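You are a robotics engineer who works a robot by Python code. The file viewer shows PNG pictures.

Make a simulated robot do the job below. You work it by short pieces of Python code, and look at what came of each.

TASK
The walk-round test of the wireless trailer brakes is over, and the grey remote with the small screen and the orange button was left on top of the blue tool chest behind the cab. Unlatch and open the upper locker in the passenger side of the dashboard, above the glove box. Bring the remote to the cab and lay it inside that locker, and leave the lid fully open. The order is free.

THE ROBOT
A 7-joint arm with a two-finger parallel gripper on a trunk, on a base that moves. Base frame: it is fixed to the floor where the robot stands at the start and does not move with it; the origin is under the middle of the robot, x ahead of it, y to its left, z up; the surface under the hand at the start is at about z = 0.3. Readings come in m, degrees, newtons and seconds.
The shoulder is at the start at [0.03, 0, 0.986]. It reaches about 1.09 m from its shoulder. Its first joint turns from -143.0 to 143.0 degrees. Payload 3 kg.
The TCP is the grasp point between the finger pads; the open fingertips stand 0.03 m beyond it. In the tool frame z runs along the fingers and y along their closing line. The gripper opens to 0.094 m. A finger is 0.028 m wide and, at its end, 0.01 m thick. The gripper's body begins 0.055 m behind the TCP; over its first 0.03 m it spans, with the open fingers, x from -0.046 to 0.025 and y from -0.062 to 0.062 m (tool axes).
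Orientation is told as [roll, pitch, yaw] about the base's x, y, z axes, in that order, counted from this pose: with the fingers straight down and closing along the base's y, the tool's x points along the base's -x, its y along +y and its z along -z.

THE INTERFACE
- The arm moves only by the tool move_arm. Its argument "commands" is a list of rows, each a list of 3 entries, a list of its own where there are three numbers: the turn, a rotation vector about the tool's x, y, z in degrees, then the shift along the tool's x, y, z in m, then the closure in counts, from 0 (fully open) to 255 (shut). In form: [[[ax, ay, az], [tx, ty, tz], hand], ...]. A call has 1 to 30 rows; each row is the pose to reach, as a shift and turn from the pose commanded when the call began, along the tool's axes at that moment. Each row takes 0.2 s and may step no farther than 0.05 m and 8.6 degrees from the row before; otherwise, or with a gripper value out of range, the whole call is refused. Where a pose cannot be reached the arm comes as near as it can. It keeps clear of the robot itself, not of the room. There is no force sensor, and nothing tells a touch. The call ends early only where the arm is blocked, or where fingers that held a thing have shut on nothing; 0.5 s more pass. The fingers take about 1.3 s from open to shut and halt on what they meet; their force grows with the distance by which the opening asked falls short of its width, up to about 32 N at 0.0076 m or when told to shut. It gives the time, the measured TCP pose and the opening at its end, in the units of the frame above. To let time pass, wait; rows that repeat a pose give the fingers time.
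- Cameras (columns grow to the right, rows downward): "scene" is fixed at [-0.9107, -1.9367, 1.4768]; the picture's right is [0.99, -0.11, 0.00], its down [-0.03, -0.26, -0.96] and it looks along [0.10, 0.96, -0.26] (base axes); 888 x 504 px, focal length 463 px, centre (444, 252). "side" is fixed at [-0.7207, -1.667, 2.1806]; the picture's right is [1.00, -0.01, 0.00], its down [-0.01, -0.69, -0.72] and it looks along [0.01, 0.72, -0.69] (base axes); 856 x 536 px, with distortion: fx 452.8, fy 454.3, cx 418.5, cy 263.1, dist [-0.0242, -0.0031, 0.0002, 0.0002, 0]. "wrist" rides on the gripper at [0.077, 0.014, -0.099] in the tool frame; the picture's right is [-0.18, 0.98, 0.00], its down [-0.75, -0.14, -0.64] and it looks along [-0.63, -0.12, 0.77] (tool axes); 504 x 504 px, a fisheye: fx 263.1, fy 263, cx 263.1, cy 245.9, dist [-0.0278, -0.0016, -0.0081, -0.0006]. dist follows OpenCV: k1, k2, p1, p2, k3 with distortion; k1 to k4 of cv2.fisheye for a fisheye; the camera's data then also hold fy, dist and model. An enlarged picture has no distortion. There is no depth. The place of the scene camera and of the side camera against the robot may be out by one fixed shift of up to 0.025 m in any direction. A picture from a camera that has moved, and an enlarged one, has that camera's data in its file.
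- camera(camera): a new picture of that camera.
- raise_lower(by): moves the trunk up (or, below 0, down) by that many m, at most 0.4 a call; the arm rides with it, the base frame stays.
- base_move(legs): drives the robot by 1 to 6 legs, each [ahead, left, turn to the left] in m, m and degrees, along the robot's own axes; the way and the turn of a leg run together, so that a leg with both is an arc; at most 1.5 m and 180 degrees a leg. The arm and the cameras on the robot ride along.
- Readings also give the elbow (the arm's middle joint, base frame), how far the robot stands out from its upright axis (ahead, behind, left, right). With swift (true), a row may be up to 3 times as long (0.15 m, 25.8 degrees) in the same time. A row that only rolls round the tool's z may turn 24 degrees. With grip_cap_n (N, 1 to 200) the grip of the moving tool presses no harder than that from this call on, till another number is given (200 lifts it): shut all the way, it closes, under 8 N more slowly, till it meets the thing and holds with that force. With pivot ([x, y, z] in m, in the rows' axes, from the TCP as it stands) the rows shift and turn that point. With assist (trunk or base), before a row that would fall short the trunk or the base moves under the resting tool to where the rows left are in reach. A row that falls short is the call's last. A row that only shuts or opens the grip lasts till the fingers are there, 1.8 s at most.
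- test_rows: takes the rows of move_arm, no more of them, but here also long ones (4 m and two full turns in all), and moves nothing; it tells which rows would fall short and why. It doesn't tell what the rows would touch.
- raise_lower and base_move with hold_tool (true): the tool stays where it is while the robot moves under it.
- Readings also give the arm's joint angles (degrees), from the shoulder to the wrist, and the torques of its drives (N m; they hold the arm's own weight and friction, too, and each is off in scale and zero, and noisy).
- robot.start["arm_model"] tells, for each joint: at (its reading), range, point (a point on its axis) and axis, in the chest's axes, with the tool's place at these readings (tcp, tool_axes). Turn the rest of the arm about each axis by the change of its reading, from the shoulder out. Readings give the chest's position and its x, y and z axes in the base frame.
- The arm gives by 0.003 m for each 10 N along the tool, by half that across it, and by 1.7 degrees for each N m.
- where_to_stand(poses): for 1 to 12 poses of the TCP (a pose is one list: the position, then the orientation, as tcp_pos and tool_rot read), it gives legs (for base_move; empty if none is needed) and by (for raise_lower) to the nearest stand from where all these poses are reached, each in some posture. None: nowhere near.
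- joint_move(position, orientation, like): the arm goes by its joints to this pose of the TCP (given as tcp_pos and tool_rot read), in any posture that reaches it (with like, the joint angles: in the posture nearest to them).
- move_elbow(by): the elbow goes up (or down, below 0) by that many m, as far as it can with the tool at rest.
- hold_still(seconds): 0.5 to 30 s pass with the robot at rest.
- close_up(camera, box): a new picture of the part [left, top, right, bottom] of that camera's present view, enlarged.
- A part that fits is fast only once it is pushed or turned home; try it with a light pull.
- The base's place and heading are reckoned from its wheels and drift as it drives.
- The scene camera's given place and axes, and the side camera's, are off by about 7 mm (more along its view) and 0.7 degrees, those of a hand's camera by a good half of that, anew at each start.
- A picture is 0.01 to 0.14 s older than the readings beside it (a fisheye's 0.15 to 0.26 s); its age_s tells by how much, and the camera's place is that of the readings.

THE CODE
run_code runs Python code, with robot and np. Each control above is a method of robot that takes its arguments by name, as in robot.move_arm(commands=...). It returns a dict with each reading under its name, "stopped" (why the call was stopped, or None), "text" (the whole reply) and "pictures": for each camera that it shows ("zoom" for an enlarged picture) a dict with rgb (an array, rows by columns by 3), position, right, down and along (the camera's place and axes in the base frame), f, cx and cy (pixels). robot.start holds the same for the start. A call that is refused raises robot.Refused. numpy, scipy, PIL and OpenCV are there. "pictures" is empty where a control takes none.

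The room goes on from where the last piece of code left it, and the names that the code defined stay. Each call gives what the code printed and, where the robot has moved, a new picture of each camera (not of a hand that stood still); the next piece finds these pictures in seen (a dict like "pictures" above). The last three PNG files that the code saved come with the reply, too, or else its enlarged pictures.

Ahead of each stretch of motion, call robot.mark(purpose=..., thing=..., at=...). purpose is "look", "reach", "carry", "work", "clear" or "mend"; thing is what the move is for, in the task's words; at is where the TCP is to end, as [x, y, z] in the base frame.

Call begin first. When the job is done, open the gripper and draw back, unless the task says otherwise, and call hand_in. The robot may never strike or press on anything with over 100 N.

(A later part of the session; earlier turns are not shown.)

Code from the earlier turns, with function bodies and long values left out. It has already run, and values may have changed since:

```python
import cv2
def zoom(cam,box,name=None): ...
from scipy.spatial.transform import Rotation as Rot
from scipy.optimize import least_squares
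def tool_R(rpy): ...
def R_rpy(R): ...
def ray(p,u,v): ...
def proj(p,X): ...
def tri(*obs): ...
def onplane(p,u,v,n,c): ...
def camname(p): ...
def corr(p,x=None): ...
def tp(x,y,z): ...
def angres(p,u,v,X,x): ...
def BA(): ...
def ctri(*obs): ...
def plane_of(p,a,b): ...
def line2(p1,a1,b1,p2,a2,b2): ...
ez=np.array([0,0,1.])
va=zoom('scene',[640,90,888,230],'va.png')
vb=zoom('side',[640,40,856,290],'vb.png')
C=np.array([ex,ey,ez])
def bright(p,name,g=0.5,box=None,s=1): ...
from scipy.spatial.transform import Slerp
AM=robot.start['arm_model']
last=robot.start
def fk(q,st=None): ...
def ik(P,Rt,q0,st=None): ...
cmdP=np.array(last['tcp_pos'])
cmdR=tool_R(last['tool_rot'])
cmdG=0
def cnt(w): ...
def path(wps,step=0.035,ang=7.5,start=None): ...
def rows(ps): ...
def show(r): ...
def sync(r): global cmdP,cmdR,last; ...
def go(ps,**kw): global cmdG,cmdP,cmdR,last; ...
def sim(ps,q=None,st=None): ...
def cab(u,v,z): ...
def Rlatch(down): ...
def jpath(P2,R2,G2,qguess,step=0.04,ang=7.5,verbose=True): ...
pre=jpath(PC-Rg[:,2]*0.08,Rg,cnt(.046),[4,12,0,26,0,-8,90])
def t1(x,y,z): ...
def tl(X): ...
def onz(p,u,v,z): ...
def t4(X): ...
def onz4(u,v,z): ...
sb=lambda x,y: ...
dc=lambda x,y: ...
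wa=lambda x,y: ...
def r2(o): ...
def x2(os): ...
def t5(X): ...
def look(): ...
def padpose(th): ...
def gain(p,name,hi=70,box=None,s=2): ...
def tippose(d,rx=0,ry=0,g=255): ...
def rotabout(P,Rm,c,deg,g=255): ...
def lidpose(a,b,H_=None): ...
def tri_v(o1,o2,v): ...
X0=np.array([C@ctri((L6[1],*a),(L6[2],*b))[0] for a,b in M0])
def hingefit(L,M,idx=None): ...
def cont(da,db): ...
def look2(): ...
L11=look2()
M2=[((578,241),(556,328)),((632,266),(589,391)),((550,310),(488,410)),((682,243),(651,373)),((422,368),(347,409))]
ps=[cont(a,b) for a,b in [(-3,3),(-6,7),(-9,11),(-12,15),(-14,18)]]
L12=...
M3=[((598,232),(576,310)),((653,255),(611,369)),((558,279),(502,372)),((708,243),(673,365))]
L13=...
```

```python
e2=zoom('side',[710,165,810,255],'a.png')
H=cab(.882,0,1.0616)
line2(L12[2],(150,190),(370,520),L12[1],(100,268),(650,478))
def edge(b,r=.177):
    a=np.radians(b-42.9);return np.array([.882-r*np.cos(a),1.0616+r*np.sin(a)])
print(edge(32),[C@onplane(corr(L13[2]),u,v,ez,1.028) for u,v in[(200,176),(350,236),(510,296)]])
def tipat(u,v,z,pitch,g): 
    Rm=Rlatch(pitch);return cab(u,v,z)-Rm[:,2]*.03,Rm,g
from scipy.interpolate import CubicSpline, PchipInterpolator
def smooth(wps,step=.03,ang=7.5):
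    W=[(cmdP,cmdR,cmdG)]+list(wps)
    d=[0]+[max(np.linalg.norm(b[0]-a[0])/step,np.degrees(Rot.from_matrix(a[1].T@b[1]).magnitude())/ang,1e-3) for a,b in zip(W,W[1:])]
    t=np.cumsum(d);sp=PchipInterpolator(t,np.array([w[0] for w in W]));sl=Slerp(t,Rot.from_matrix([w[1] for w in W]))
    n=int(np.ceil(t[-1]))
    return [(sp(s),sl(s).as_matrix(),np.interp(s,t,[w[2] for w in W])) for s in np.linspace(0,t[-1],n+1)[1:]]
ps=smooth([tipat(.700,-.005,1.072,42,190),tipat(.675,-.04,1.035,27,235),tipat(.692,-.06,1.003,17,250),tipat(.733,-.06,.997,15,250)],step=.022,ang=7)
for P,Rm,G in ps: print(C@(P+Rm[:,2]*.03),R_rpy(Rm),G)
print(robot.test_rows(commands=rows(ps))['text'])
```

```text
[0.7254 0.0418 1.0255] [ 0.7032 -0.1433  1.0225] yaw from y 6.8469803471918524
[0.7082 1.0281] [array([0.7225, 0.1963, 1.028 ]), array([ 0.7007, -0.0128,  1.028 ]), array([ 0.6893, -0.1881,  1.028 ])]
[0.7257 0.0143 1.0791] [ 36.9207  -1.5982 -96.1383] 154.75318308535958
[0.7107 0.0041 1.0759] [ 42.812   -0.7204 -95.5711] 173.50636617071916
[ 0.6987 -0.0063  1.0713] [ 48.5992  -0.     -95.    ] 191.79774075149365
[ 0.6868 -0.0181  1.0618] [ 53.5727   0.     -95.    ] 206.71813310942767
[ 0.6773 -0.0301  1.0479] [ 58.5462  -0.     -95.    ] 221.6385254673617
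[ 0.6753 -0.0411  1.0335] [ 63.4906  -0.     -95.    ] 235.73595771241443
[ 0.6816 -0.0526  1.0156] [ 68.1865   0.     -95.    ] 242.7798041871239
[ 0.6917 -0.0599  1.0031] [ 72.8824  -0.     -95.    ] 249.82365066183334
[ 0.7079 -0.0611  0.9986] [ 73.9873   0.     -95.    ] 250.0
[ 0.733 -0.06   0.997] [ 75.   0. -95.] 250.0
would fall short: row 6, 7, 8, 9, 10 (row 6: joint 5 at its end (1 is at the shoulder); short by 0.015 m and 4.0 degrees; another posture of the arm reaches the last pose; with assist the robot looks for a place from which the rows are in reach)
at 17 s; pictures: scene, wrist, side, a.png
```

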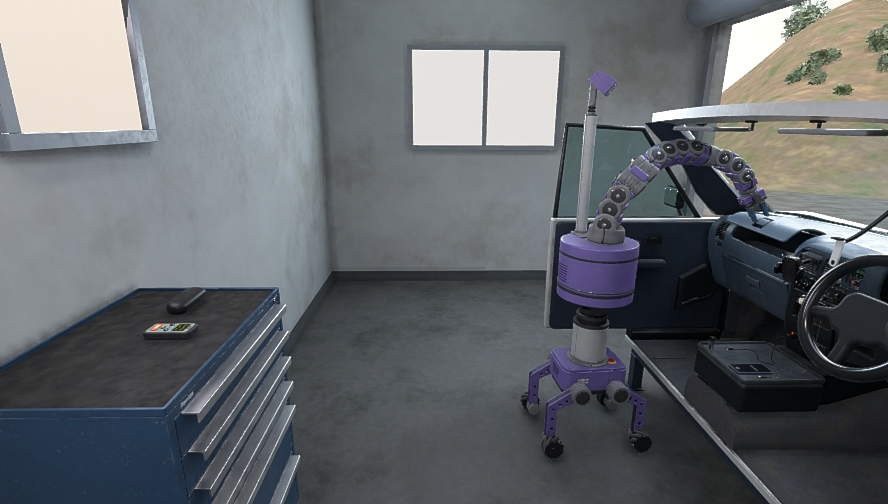

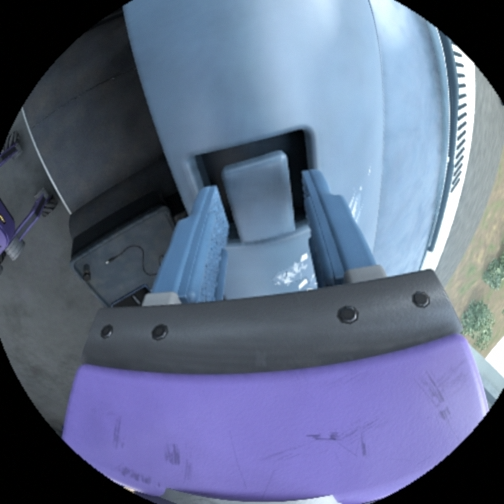

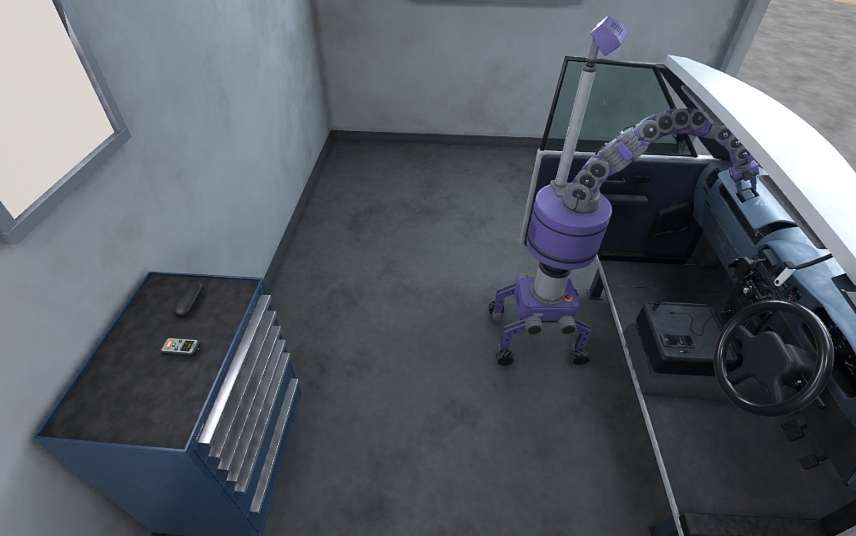

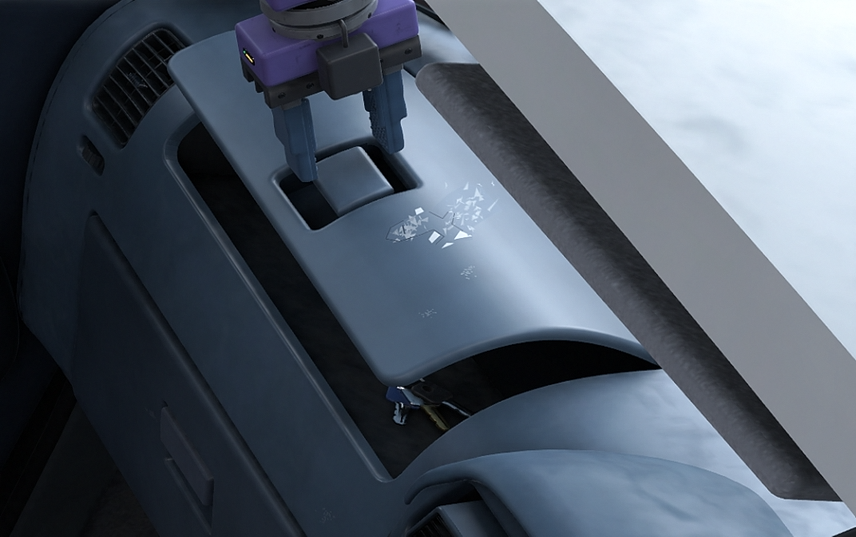

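```python
def tipat(u,v,z,pitch,g,yaw=0,roll=0): 
    Rm=Rot.from_euler('z',yaw,degrees=True).as_matrix()@Rlatch(pitch)@Rot.from_euler('z',roll,degrees=True).as_matrix();return cab(u,v,z)-Rm[:,2]*.03,Rm,g
def liftpose(b,v,pitch,g=250,yaw=0,roll=0,inn=.018,half=.011):
    e=edge(b,.173);a=np.radians(pitch)
    t=e+inn*np.array([np.cos(a),-np.sin(a)])-(half+.003)*np.array([np.sin(a),np.cos(a)])
    return tipat(t[0],v,t[1],pitch,g,yaw,roll)
V={}
for name,(v1_,v2_,v3_,y1,y2,y3) in dict(a=(.04,.065,.09,0,0,0),b=(.04,.065,.09,3,5,5),c=(.02,.0,-.06,0,0,0),d=(-.005,-.04,-.06,-4,-6,-5),e=(.04,.065,.09,-4,-4,0),f=(.04,.065,.09,8,10,5),g=(-.005,-.04,-.06,-10,-12,-5)).items():
    ps=smooth([tipat(.704,v1_,1.070,42,190,y1),tipat(.680,v2_,1.035,27,235,y2),tipat(.695,v3_,1.000,17,250,y3),tipat(.733,v3_,.995,15,250,y3)],step=.022,ang=7)
    lf=[liftpose(b,v3_,15-(b-32)*.4,yaw=y3) for b in range(35,96,6)]
    V[name]=ps
    print(name,len(ps),robot.test_rows(commands=rows(ps+lf))['text'])
```

```text
a 9 would fall short: row 5, 6, 7, 8, 9, 10, 11, 12, 13, 14, 15, 16, 17, 18, 19, 20 (row 5: joint 3, 5 at its end (1 is at the shoulder); short by 0.013 m and 4.0 degrees; another posture of the arm reaches the last pose; with assist the robot looks for a place from which the rows are in reach)
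b 10 would fall short: row 6, 7, 8, 9, 10, 11, 12, 13, 14, 15, 16, 17, 18, 19, 20, 21 (row 6: joint 3, 5 at its end (1 is at the shoulder); short by 0.02 m and 5.0 degrees; another posture of the arm reaches the last pose; with assist the robot looks for a place from which the rows are in reach)
c 10 would fall short: row 5, 6, 7, 8, 9, 10, 11, 12, 13, 14, 15, 16, 17, 18, 19, 20, 21 (row 5: joint 3, 5 at its end (1 is at the shoulder); short by 0.014 m and 4.0 degrees; another posture of the arm reaches the last pose; with assist the robot looks for a place from which the rows are in reach)
d 10 would fall short: row 6, 7, 8, 9, 10, 11, 12, 13, 14, 15, 16, 17, 18, 19, 20, 21 (row 6: joint 3, 5 at its end (1 is at the shoulder); short by 0.018 m and 5.0 degrees; another posture of the arm reaches the last pose; with assist the robot looks for a place from which the rows are in reach)
e 9 would fall short: row 5, 6, 7, 8, 9, 10, 11, 12, 13, 14, 15, 16, 17, 18, 19, 20 (row 5: joint 3, 5 at its end (1 is at the shoulder); short by 0.014 m and 4.0 degrees; another posture of the arm reaches the last pose; with assist the robot looks for a place from which the rows are in reach)
f 10 would fall short: row 6, 7, 8, 9, 10, 11, 12, 13, 14, 15, 16, 17, 18, 19, 20, 21 (row 6: joint 5 at its end (1 is at the shoulder); short by 0.014 m and 4.0 degrees; another posture of the arm reaches the last pose; with assist the robot looks for a place from which the rows are in reach)
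g 10 would fall short: row 6, 7, 8, 9, 10, 11, 12, 13, 14, 15, 16, 17, 18, 19, 20, 21 (row 6: joint 3, 5 at its end (1 is at the shoulder); short by 0.019 m and 5.0 degrees; another posture of the arm reaches the last pose; with assist the robot looks for a place from which the rows are in reach)
at 17 s; pictures: scene, wrist, side
```

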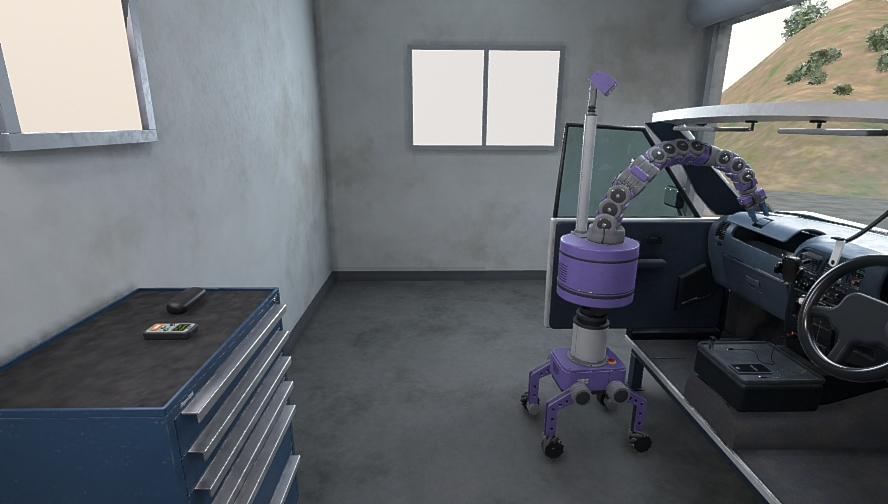

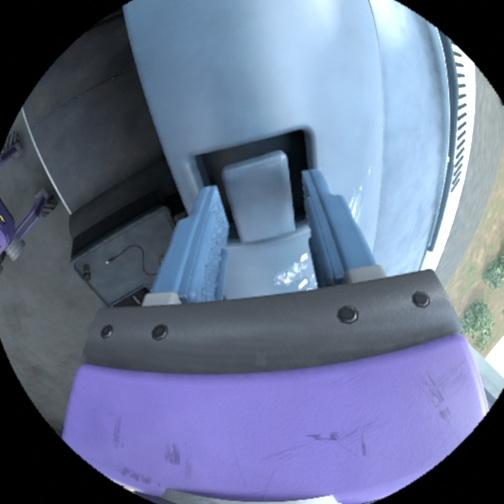

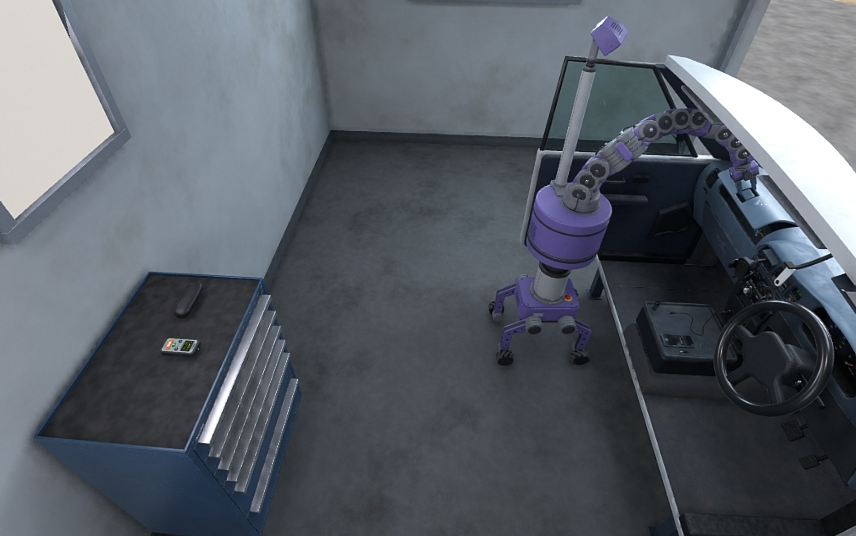

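```python
DATA=[([19.3,13.0,0.4,21.3,-0.7,18.7,-19.4],[0.5381,-0.1812,0.9987],[0,.1,0]),
([-9.2,10.7,30.6,29.6,3.4,-13.9,32.8],[0.6878,-0.0486,1.035],[63,0,-95]),
([-16.5,13.0,29.4,26.1,2.3,-12.1,40.8],[0.7322,-0.039,1.0146],[63.2,-.3,-95]),
([-15.1,13.2,31.9,24.8,-16.3,-8.3,53.1],[0.7373,-0.0433,1.0104],[63.2,4.5,-88.3]),
([-12.9,13.8,19.7,26.1,14.8,-11.6,48.5],[0.7368,-0.0399,1.0119],[60.1,-.9,-98.1]),
([6.0,14.2,-5.6,23.2,57.5,-0.6,43.7],[0.7377,-0.0395,1.0209],[45.7,-1.3,-97.4]),
([29.2,13.2,-25.4,18.2,51.3,8.0,75.3],[0.7372,-0.0391,1.031],[38.4,-1.3,-96.7]),
([35.1,12.0,-25.2,13.7,37.8,16.1,88.4],[0.7271,-0.0385,1.1064],[31,-2.3,-96.7])]
def rz(a): c,s=np.cos(a),np.sin(a);return np.array([[c,-s,0],[s,c,0],[0,0,1]])
def ry(a): c,s=np.cos(a),np.sin(a);return np.array([[c,0,s],[0,1,0],[-s,0,c]])
def rx(a): c,s=np.cos(a),np.sin(a);return np.array([[1,0,0],[0,c,-s],[0,s,c]])
def chain(q,L,st):
    q=np.radians(q);Cx=np.array(st['chest axes']).T
    hd=np.radians(st['robot x, y, heading'][2])
    p=np.array(st['chest position'])+rz(hd)@np.array([.0274,.0006,-.0841]);Rm=rz(hd-q[0]);pts=[]
    for n,f,a,l0,d in [(3,ry,q[1],L[0],L[1]),(2,rx,q[2],L[2],L[3]),(4,ry,q[3],L[4],L[5])]:
        for i in range(n):
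            p=p+Rm[:,2]*(l0 if i==0 else d);pts.append(p);Rm=Rm@f(a)
    Rm=Rm@rz(q[4])
    for i in range(3):
        p=p+Rm[:,2]*(L[6] if i==0 else L[7]);pts.append(p);Rm=Rm@ry(q[5])
    Rm=Rm@rz(q[6]);return p+Rm[:,2]*L[8],Rm,np.array(pts)
L0=np.array([.1,.066,.08,.06,.08,.06,.1,.06,.195])
st0=robot.start;Cx0=np.array(st0['chest axes']).T
def f(L):
    r=[(L-L0)*.02]
    for q,P,o in DATA: r.append(chain(q,L,st0)[0]-P)
    pts=chain(AM['at'],L,st0)[2]
    for i,j in [(1,2),(2,4),(3,8),(5,11)]: r.append(pts[j]-(Cx0@np.array(AM['point'][i])+st0['chest position']))
    return np.concatenate(r)
s=least_squares(f,L0);LL=s.x;print(LL,np.abs(s.fun).max())
for q,P,o in DATA: print(np.round(np.degrees(Rot.from_matrix(chain(q,LL,st0)[1].T@tool_R(o)).magnitude()),2),end=' ')
def fk(q,st=None): return chain(q,LL,st or last)
```

```text
[0.0858 0.0678 0.0692 0.067  0.0687 0.0681 0.1326 0.0671 0.1974] 0.0029272140119479886
0.25 0.25 0.26 0.44 0.39 0.21 0.35 0.12
at 17 s; pictures: none, as the robot has not moved
```

```python
def ik(P,Rt,q0,st=None,w=np.ones(7),lam=.03):
    q0=np.array(q0,float);lo,hi=np.array(AM['range']).T
    def f(q):
        p,Rm,_=fk(q,st)
        return np.r_[(p-P)*1000,Rot.from_matrix(Rm@Rt.T).as_rotvec()*300,lam*w*(q-q0)]
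    s=least_squares(f,np.clip(q0,lo+.01,hi-.01),bounds=(lo,hi));return s.x,np.linalg.norm(s.fun[:6])
def sim(ps,q=None,st=None,v=True):
    q=last['joint angles'] if q is None else q
    for P,Rm,G in ps:
        q,e=ik(P,Rm,q,st);pts=fk(q,st)[2]@C.T
        if v: print(np.round(q,1),round(e,1),'top',np.round(pts[np.argmax(pts[:,2])],3),'wrist',np.round(pts[11],3))
    return q
print('check',sim(pre,AM['at'],v=False))
for y3 in (10,15,20,25):
    ps=smooth([tipat(.706,-.005,1.070,44,190,y3*.45),tipat(.683,-.04,1.035,29,235,y3*.85),tipat(.697,-.065,1.000,18,250,y3),tipat(.733,-.06,.995,15,250,y3)],step=.022,ang=7.5)
    lf=[liftpose(b,-.06,15-(b-32)*.4,yaw=y3) for b in range(35,96,6)]
    V[y3]=ps
    print(y3,len(ps),robot.test_rows(commands=rows(ps+lf))['text'])
    if y3==20: sim(ps+lf)
```

```text
check [ -8.9548  10.7635  30.7481  29.5938   2.8569 -13.8047  33.0308]
10 10 every row is in reach
15 10 every row is in reach
20 10 every row is in reach
[ 21.1  10.9 -16.3  20.2  43.1  10.   67.4] 0.0 top [0.304 0.047 1.409] wrist [0.593 0.013 1.261]
[ 9.2 10.3 -2.3 24.1 36.9  4.4 50.3] 0.0 top [0.294 0.001 1.43 ] wrist [ 0.563 -0.012  1.243]
[ 3.4  9.5 10.5 26.2 25.8  0.4 38.5] 0.0 top [ 0.279 -0.063  1.423] wrist [ 0.539 -0.036  1.223]
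[ 2.3  8.9 20.6 27.7 14.2 -2.3 29.9] 0.0 top [ 0.261 -0.12   1.395] wrist [ 0.518 -0.058  1.198]
[ 3.2  8.9 29.9 28.5  2.  -3.6 21.9] 0.0 top [ 0.18  -0.136  1.361] wrist [ 0.5   -0.081  1.169]
[  4.6   9.6  36.   28.5 -24.2  -3.5  33.2] 0.1 top [ 0.172 -0.157  1.331] wrist [ 0.492 -0.102  1.14 ]
[  7.3  11.5  36.   28.3 -63.5  -5.4  68.4] 0.1 top [ 0.148 -0.106  1.32 ] wrist [ 0.491 -0.122  1.106]
[ 11.3  13.9  31.   28.3 -74.5  -9.9  83. ] 0.0 top [ 0.172 -0.108  1.317] wrist [ 0.493 -0.137  1.076]
[ 10.4  15.   29.6  27.5 -75.6 -11.8  86.5] 0.0 top [ 0.187 -0.104  1.312] wrist [ 0.503 -0.138  1.062]
[  7.4  16.1  27.9  26.1 -74.9 -13.2  91.7] 0.0 top [ 0.249 -0.145  1.307] wrist [ 0.527 -0.135  1.054]
[  8.9  14.9  28.6  26.9 -75.1 -12.7  89.9] 0.0 top [ 0.232 -0.152  1.317] wrist [ 0.517 -0.136  1.074]
[  9.6  14.4  28.8  27.2 -75.5 -13.1  89.5] 0.0 top [ 0.225 -0.154  1.32 ] wrist [ 0.514 -0.136  1.084]
[ 10.   14.1  28.9  27.3 -75.8 -13.6  89.6] 0.0 top [ 0.22  -0.156  1.323] wrist [ 0.514 -0.137  1.093]
[ 10.   13.8  28.9  27.2 -75.9 -14.2  90.3] 0.0 top [ 0.218 -0.155  1.326] wrist [ 0.516 -0.137  1.102]
[  9.7  13.6  28.7  27.  -76.  -14.7  91.4] 0.0 top [ 0.217 -0.154  1.328] wrist [ 0.52  -0.138  1.111]
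[  9.   13.5  28.4  26.7 -75.9 -15.4  92.9] 0.0 top [ 0.218 -0.151  1.33 ] wrist [ 0.526 -0.138  1.119]
[  8.   13.5  28.1  26.1 -75.6 -16.   94.7] 0.0 top [ 0.222 -0.146  1.332] wrist [ 0.534 -0.138  1.127]
[  6.7  13.6  27.7  25.5 -75.1 -16.8  96.8] 0.0 top [ 0.227 -0.141  1.333] wrist [ 0.544 -0.138  1.134]
[  5.3  13.9  27.2  24.6 -74.3 -17.5  99. ] 0.0 top [ 0.235 -0.134  1.332] wrist [ 0.556 -0.137  1.139]
[  3.6  14.4  26.6  23.6 -73.3 -18.3 101.5] 0.0 top [ 0.244 -0.127  1.331] wrist [ 0.57  -0.137  1.144]
[  1.8  15.   26.   22.5 -72.  -19.1 104.1] 0.0 top [ 0.255 -0.118  1.327] wrist [ 0.586 -0.137  1.147]
25 10 every row is in reach
at 17 s; pictures: scene, wrist, side
```

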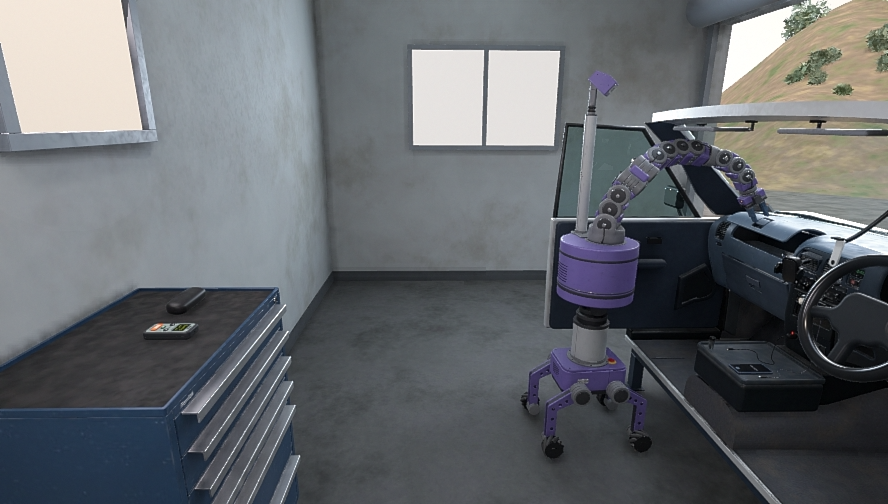

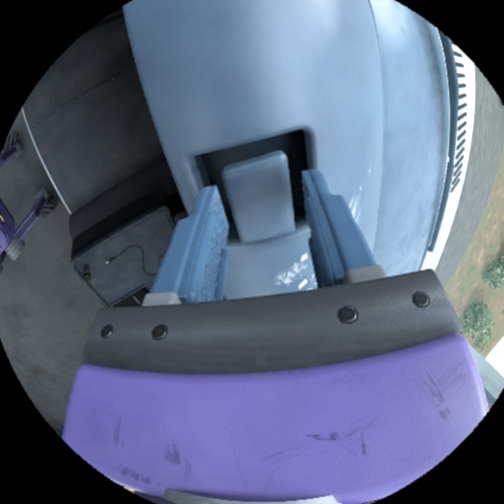

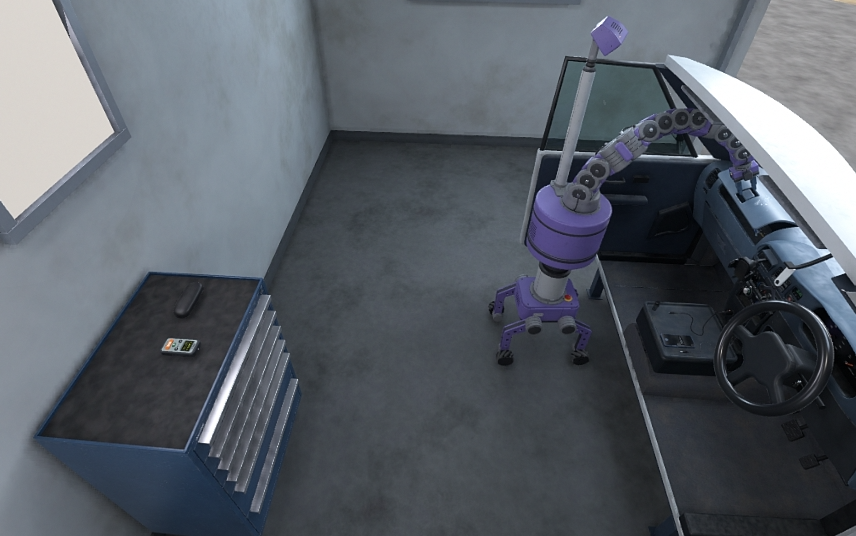

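```python
print('visor',[C@ctri(*o)[0] for o in ([(va,120,138),(vb,455,108)],[(va,266,142),(vb,527,188)])], 'start pivots',(chain(AM['at'],LL,st0)[2]@C.T)[5:9])
def clear(pts,du=0):
    d=[]
    for p in pts:
        d.append(np.linalg.norm([max(.34+du-p[0],0,p[0]-.6-du),max(1.467-p[2],0)]))
    return min(d)-.045
print('start clearance',clear(chain(AM['at'],LL,st0)[2]@C.T))
def simc(ps,dz=0,v=False):
    st=dict(last);st['chest position']=np.array(last['chest position'])+[0,0,dz]
    q=np.array(last['joint angles']);out=[]
    for P,Rm,G in [(cmdP,cmdR,0)]+ps:
        q,e=ik(P,Rm,q,st);out.append(clear(fk(q,st)[2]@C.T))
        if v: print(np.round(q,1),round(e,1),round(out[-1],3))
    return np.round(out,3),np.round(q)
for y3 in (10,15):
  lf=[liftpose(b,-.06,15-(b-32)*.4,yaw=y3) for b in range(35,96,6)]
  for dz in (0,-.04,-.07): print(y3,dz,*simc(V[y3]+lf,dz))
simc(V[10],-.07,True);
```

```text
visor [array([0.3443, 0.1479, 1.4804]), array([ 0.3435, -0.1837,  1.4793])] start pivots [[ 0.1981 -0.0425  1.3571]
 [ 0.2551 -0.0581  1.3909]
 [ 0.3202 -0.0756  1.4011]
 [ 0.3844 -0.0926  1.3861]]
start clearance 0.02386571639382014
10 0 [0.046 0.024 0.008 0.015 0.041 0.082 0.124 0.157 0.169 0.169 0.158 0.158
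 0.158 0.156 0.154 0.151 0.147 0.142 0.136 0.129 0.123 0.119] [ -5.  13.  31.  24. -59. -18.  84.]
10 -0.04 [0.068 0.046 0.03  0.03  0.052 0.09  0.138 0.183 0.193 0.194 0.19  0.183
 0.184 0.184 0.183 0.18  0.177 0.172 0.166 0.158 0.151 0.146] [ -6.  12.  32.  23. -59. -16.  85.]
10 -0.07 [0.083 0.064 0.048 0.046 0.063 0.098 0.143 0.196 0.212 0.213 0.208 0.2
 0.202 0.204 0.202 0.2   0.197 0.193 0.187 0.179 0.172 0.165] [ -8.  11.  32.  23. -59. -14.  85.]
15 0 [0.046 0.022 0.008 0.017 0.047 0.093 0.145 0.158 0.169 0.165 0.151 0.152
 0.152 0.15  0.147 0.143 0.139 0.133 0.127 0.122 0.118 0.115] [ -2.  14.  29.  23. -66. -18.  94.]
15 -0.04 [0.068 0.045 0.029 0.031 0.057 0.1   0.152 0.183 0.193 0.194 0.182 0.18
 0.18  0.178 0.176 0.172 0.167 0.161 0.155 0.149 0.143 0.139] [ -3.  13.  29.  23. -67. -16.  96.]
15 -0.07 [0.083 0.063 0.047 0.046 0.067 0.106 0.155 0.201 0.212 0.213 0.202 0.199
 0.199 0.199 0.197 0.193 0.188 0.182 0.175 0.168 0.162 0.158] [ -4.  11.  29.  22. -68. -15.  98.]
[ 37.1  11.7 -23.8  10.8  33.6  19.9  92.1] 0.0 0.083
[ 27.1   9.4 -19.1  17.3  40.6  14.3  76.2] 0.0 0.064
[ 16.8   8.5 -10.8  21.9  41.    9.   61.6] 0.0 0.048
[ 9.   7.8 -0.4 25.  35.5  3.9 49.8] 0.0 0.046
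[ 5.   7.   9.5 27.3 26.5 -0.5 41.6] 0.0 0.063
[ 4.5  6.6 18.7 29.  15.2 -4.1 34.9] 0.0 0.098
[ 5.6  7.  26.9 29.9  3.2 -6.3 29.5] 0.0 0.143
[ 6.1  8.  34.7 30.  -9.4 -7.1 24.8] 0.0 0.196
[  7.9   9.6  36.   30.1 -31.   -8.2  40.5] 0.0 0.212
[  6.1  10.4  36.   29.4 -39.6  -9.   48.9] 0.0 0.213
[  0.9  11.2  36.   27.5 -45.8  -9.2  57.8] 0.0 0.208
at 17 s; pictures: none, as the robot has not moved
```

```python
robot.mark(purpose='reach',thing='lid of the upper locker',at=V[10][-1][0].tolist())
r=robot.raise_lower(by=-.05,hold_tool=True);show(r);last=r
print('drift',np.array(r['tcp_pos'])-cmdP)
ps=V[10]
lf=[liftpose(b,-.06,15-(b-32)*.4,yaw=10) for b in range(35,96,6)]
tx=robot.test_rows(commands=rows(ps+lf))['text'];print(tx, simc(ps))
if tx.startswith('every') and not r['stopped']:
    r=go(ps)
    L14=zoom('wrist',[100,20,420,300],'a.png'),zoom('scene',[715,195,825,275],'b.png'),zoom('side',[710,165,810,255],'c.png')
```

```text
t 18.7
stopped None
tcp_pos [0.7268, -0.0388, 1.1069]
tool_rot [31.0, -2.4, -96.4]
opening 0.0438
joint angles [38.0, 11.5, -24.7, 11.4, 36.0, 19.1, 90.9]
joint torques [0.33, -13.94, 8.75, -4.16, 0.28, -0.49, 0.02]
elbow [0.3796, 0.0072, 1.3492]
robot x, y, heading [-0.0029, -0.0005, -0.1]
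chest position [0.0034, -0.0013, 1.0202]
drift [-0.0005 -0.0011  0.0018]
every row is in reach (array([0.075, 0.054, 0.037, 0.035, 0.055, 0.093, 0.141, 0.189, 0.2  ,
       0.2  , 0.196]), array([  1.,  12.,  36.,  28., -48., -10.,  59.]))
t 22.1
stopped None
tcp_pos [0.6962, -0.1258, 1.0043]
tool_rot [74.8, 0.1, -84.9]
opening 0.0027
joint angles [27.7, 12.7, -17.7, 30.1, 163.7, 21.9, -58.5]
joint torques [1.32, -15.74, 3.59, -2.62, 1.31, 0.9, 0.09]
elbow [0.3747, -0.0549, 1.2566]
robot x, y, heading [-0.0029, -0.0005, -0.1]
chest position [0.0019, -0.0008, 1.0205]
err pos(cab) [0.0001 0.0004 0.0015] rot(cab) [0.0636 0.2144 0.1002]
at 22 s; pictures: scene, wrist, side, a.png, b.png, c.png
```

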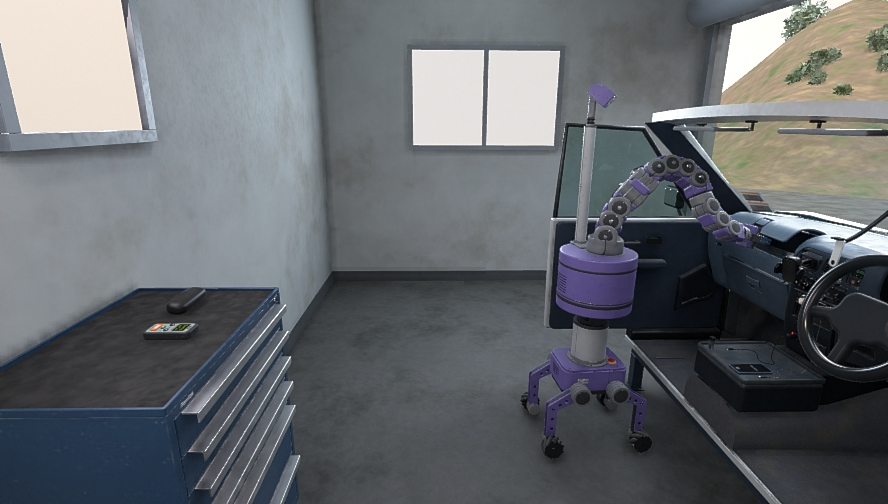

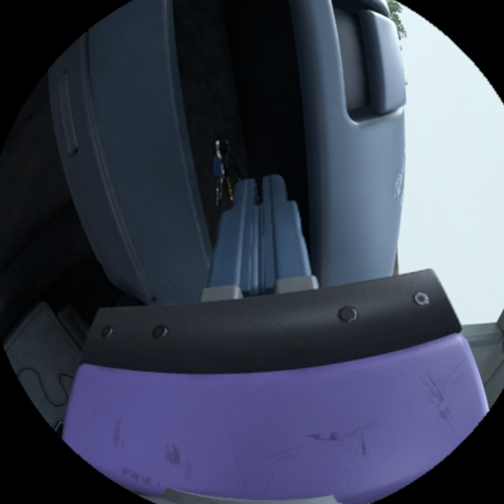

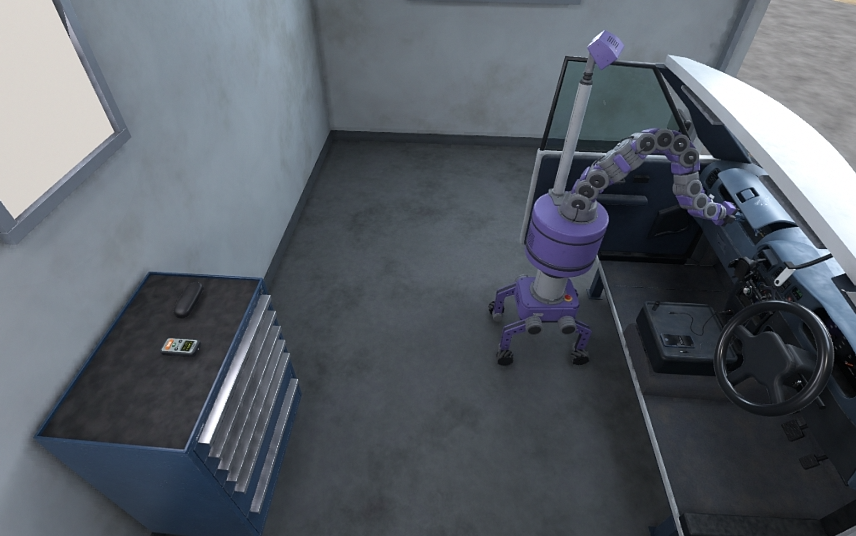

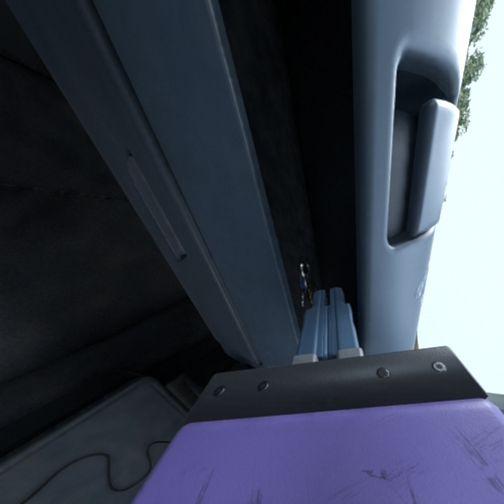

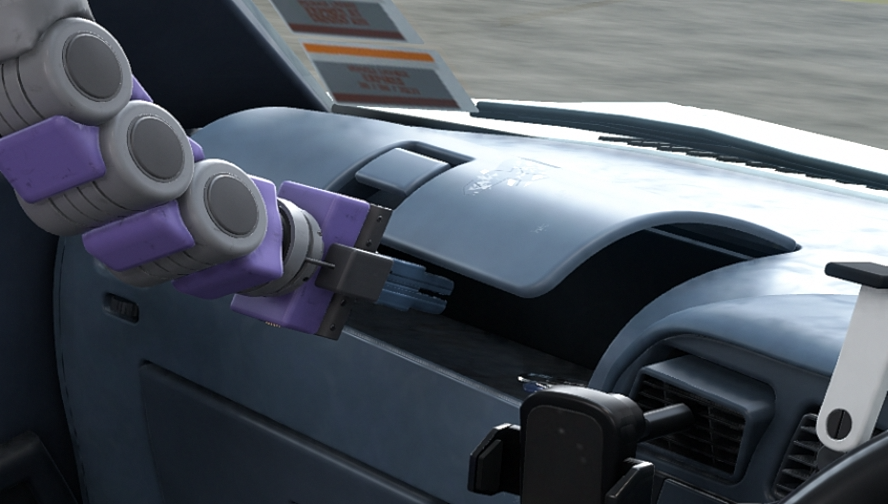

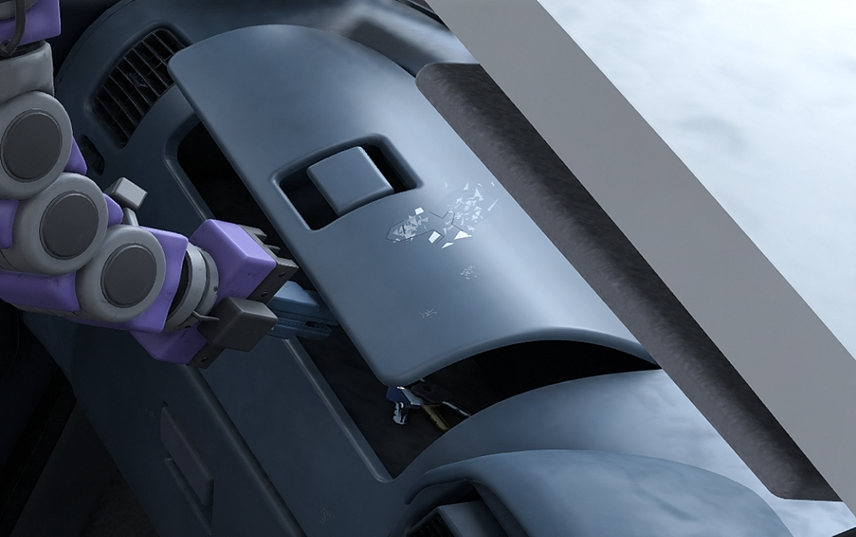

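```python
def LP(b): return liftpose(b,-.06,15-(b-32)*.4,yaw=min(10+(b-30)*.3,18))
ps=[LP(b) for b in (30,33,37,42,47,52,56)]
print(robot.test_rows(commands=rows(ps+[LP(b) for b in range(60,111,5)]))['text'])
robot.mark(purpose='work',thing='lid of the upper locker',at=LP(75)[0].tolist())
r=go(ps)
def look3(): return zoom('wrist',[150,60,380,300],'a.png'),zoom('scene',[715,185,825,265],'b.png'),zoom('side',[710,155,810,245],'c.png')
L15=look3()
```

```text
every row is in reach
t 23.9
stopped None
tcp_pos [0.6909, -0.1288, 1.0874]
tool_rot [84.6, 0.0, -76.9]
opening 0.0024
joint angles [28.0, 11.5, -4.6, 29.8, 140.8, 22.8, -67.8]
joint torques [3.3, -22.29, 4.89, -12.28, 2.58, 2.49, 0.01]
elbow [0.3448, -0.1282, 1.3031]
robot x, y, heading [-0.0029, -0.0005, -0.1]
chest position [0.0028, -0.0004, 1.0196]
err pos(cab) [-0.0022  0.001  -0.0006] rot(cab) [-0.   0.   0.3]
at 24 s; pictures: scene, wrist, side, a.png, b.png, c.png
```

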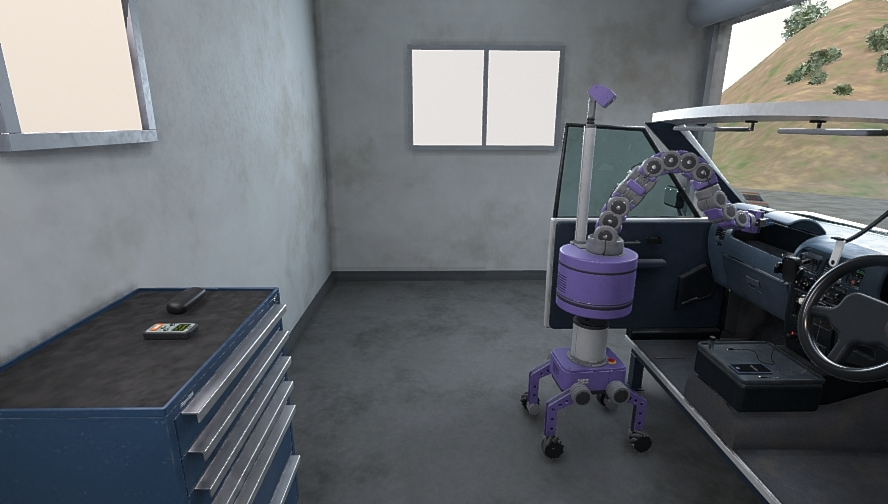

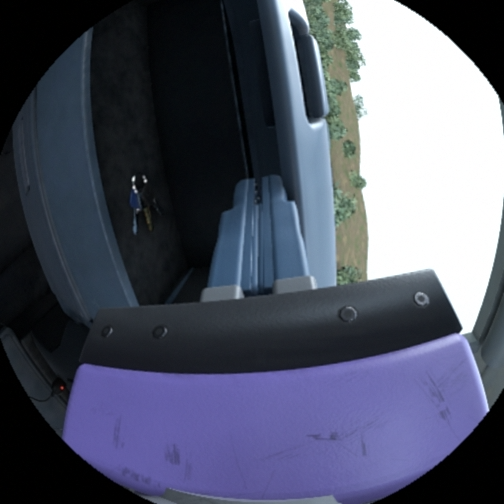

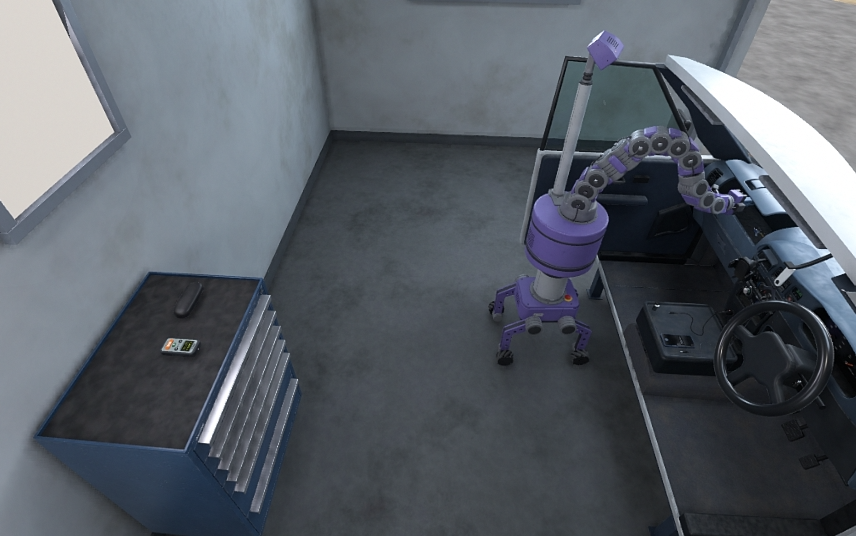

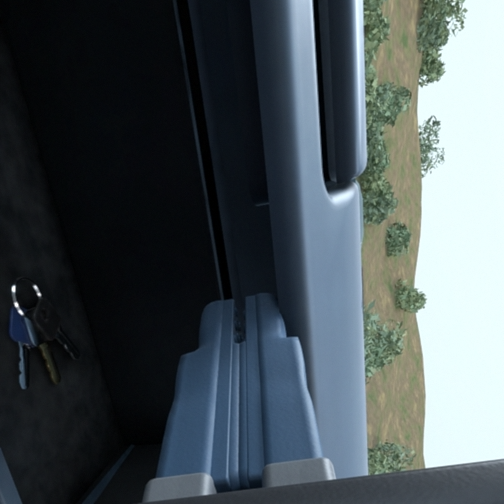

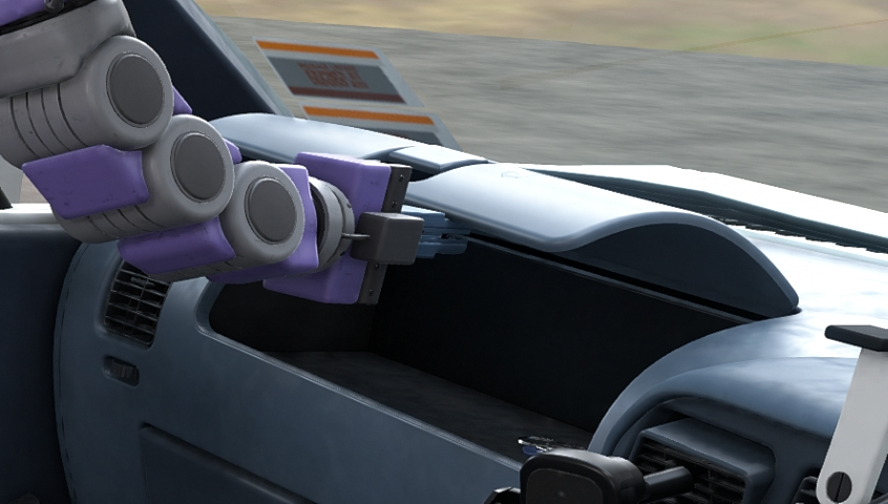

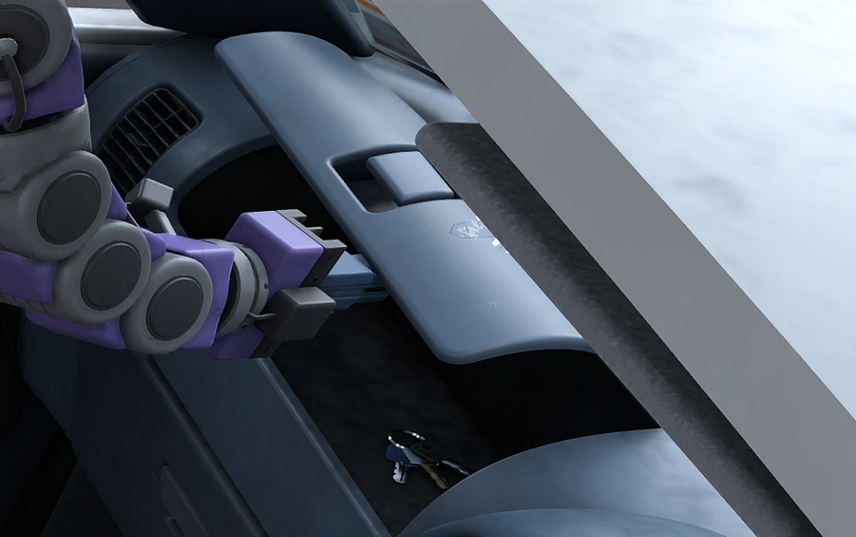

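```python
def goq(ps,**kw):
    global cmdP,cmdR,cmdG,last
    r=robot.move_arm(commands=rows(ps),**kw);last=r
    cmdP,cmdR,cmdG=ps[-1];e=C@(np.array(r['tcp_pos'])-cmdP)
    if r['stopped']: print(r['text']);sync(r)
    return r,e
b=56
while b<84:
    b+=3
    r,e=goq([LP(b)]);tq=r['joint torques']
    print(b,r['t'],e,tq)
    if r['stopped'] or tq[1]<-30 or tq[3]<-22 or e[2]<-.0035: break
L16=look3()
```

```text
59 24.5 [-0.0003  0.0011  0.0002] [3.27, -22.76, 5.38, -12.69, 2.53, 3.01, 0.09]
62 24.9 [-0.0009  0.001  -0.001 ] [2.45, -22.69, 4.5, -11.73, 2.35, 3.39, 0.06]
65 25.5 [-0.0036  0.0009 -0.003 ] [2.38, -40.21, 8.4, -36.53, 4.03, 10.63, -0.02]
at 26 s; pictures: scene, wrist, side, a.png, b.png, c.png
```

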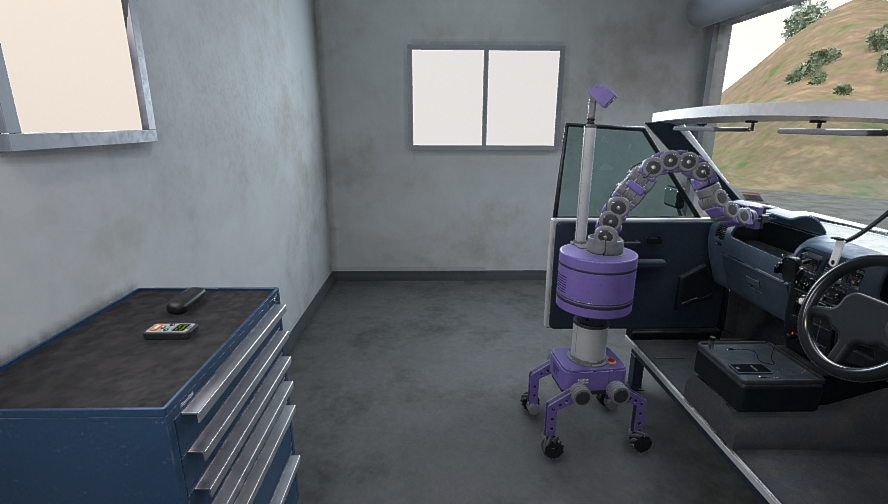

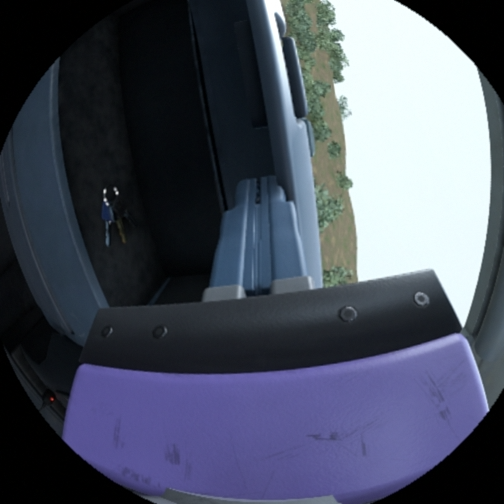

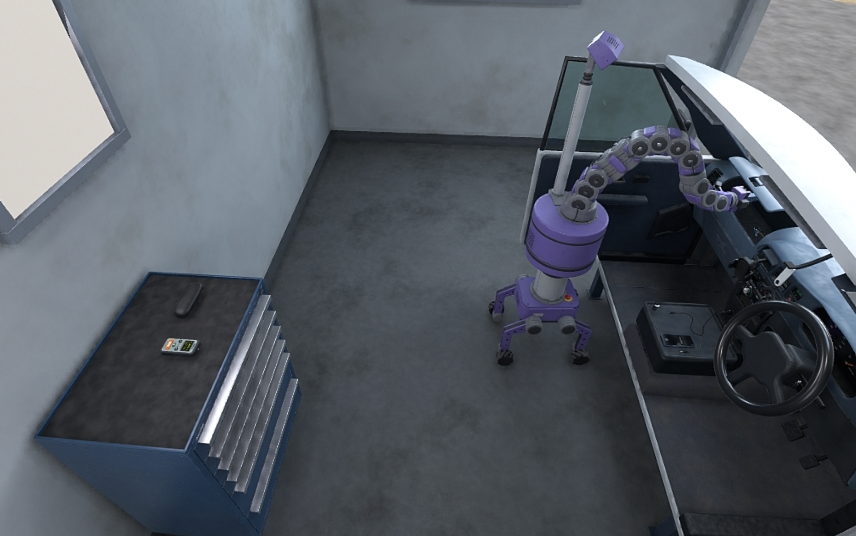

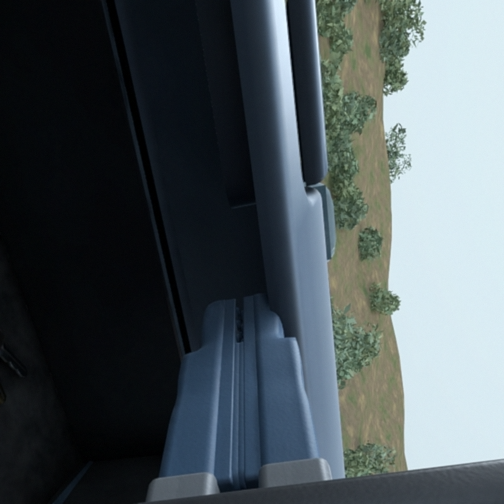

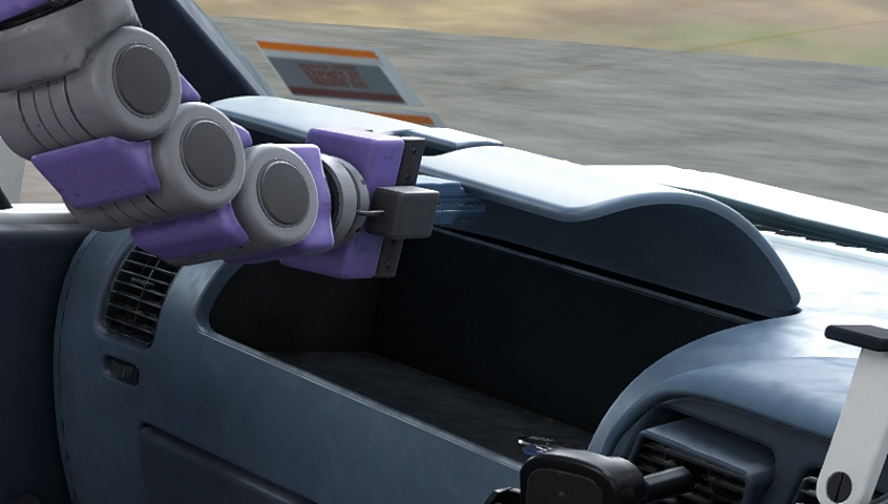

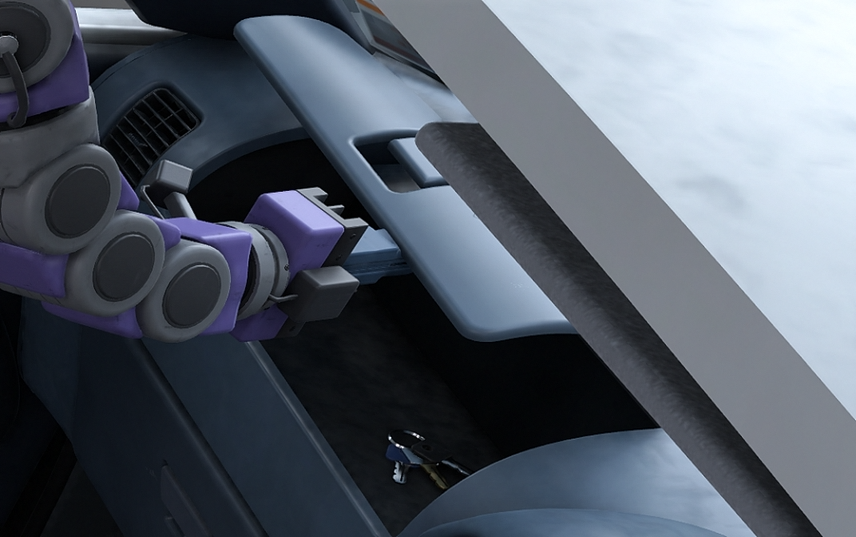

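```python
BOX=[775,205,815,235]
k0=zoom('scene',BOX,'a.png')
r,e=goq([LP(65.85)]);print(e,r['joint torques'])
k1=zoom('scene',BOX,'b.png')
def lidshift(p,q,box=(150,130,420,300)):
    g=lambda p:cv2.cvtColor(p['rgb'],cv2.COLOR_RGB2GRAY).astype(np.float32)
    tpl=g(p)[box[1]:box[3],box[0]:box[2]];m=cv2.matchTemplate(g(q),tpl,cv2.TM_CCOEFF_NORMED);_,s,_,l=cv2.minMaxLoc(m)
    return (np.array(l)-box[:2])*1.95/p['f']*1000,s
print('lid corner moved (mm)',lidshift(k0,k1))
```

```text
[-0.0044  0.0015 -0.005 ] [2.64, -46.02, 9.57, -45.26, 4.76, 12.6, -0.12]
lid corner moved (mm) (array([0., 0.]), 0.9999304413795471)
at 26 s; pictures: scene, wrist, side, a.png, b.png
```

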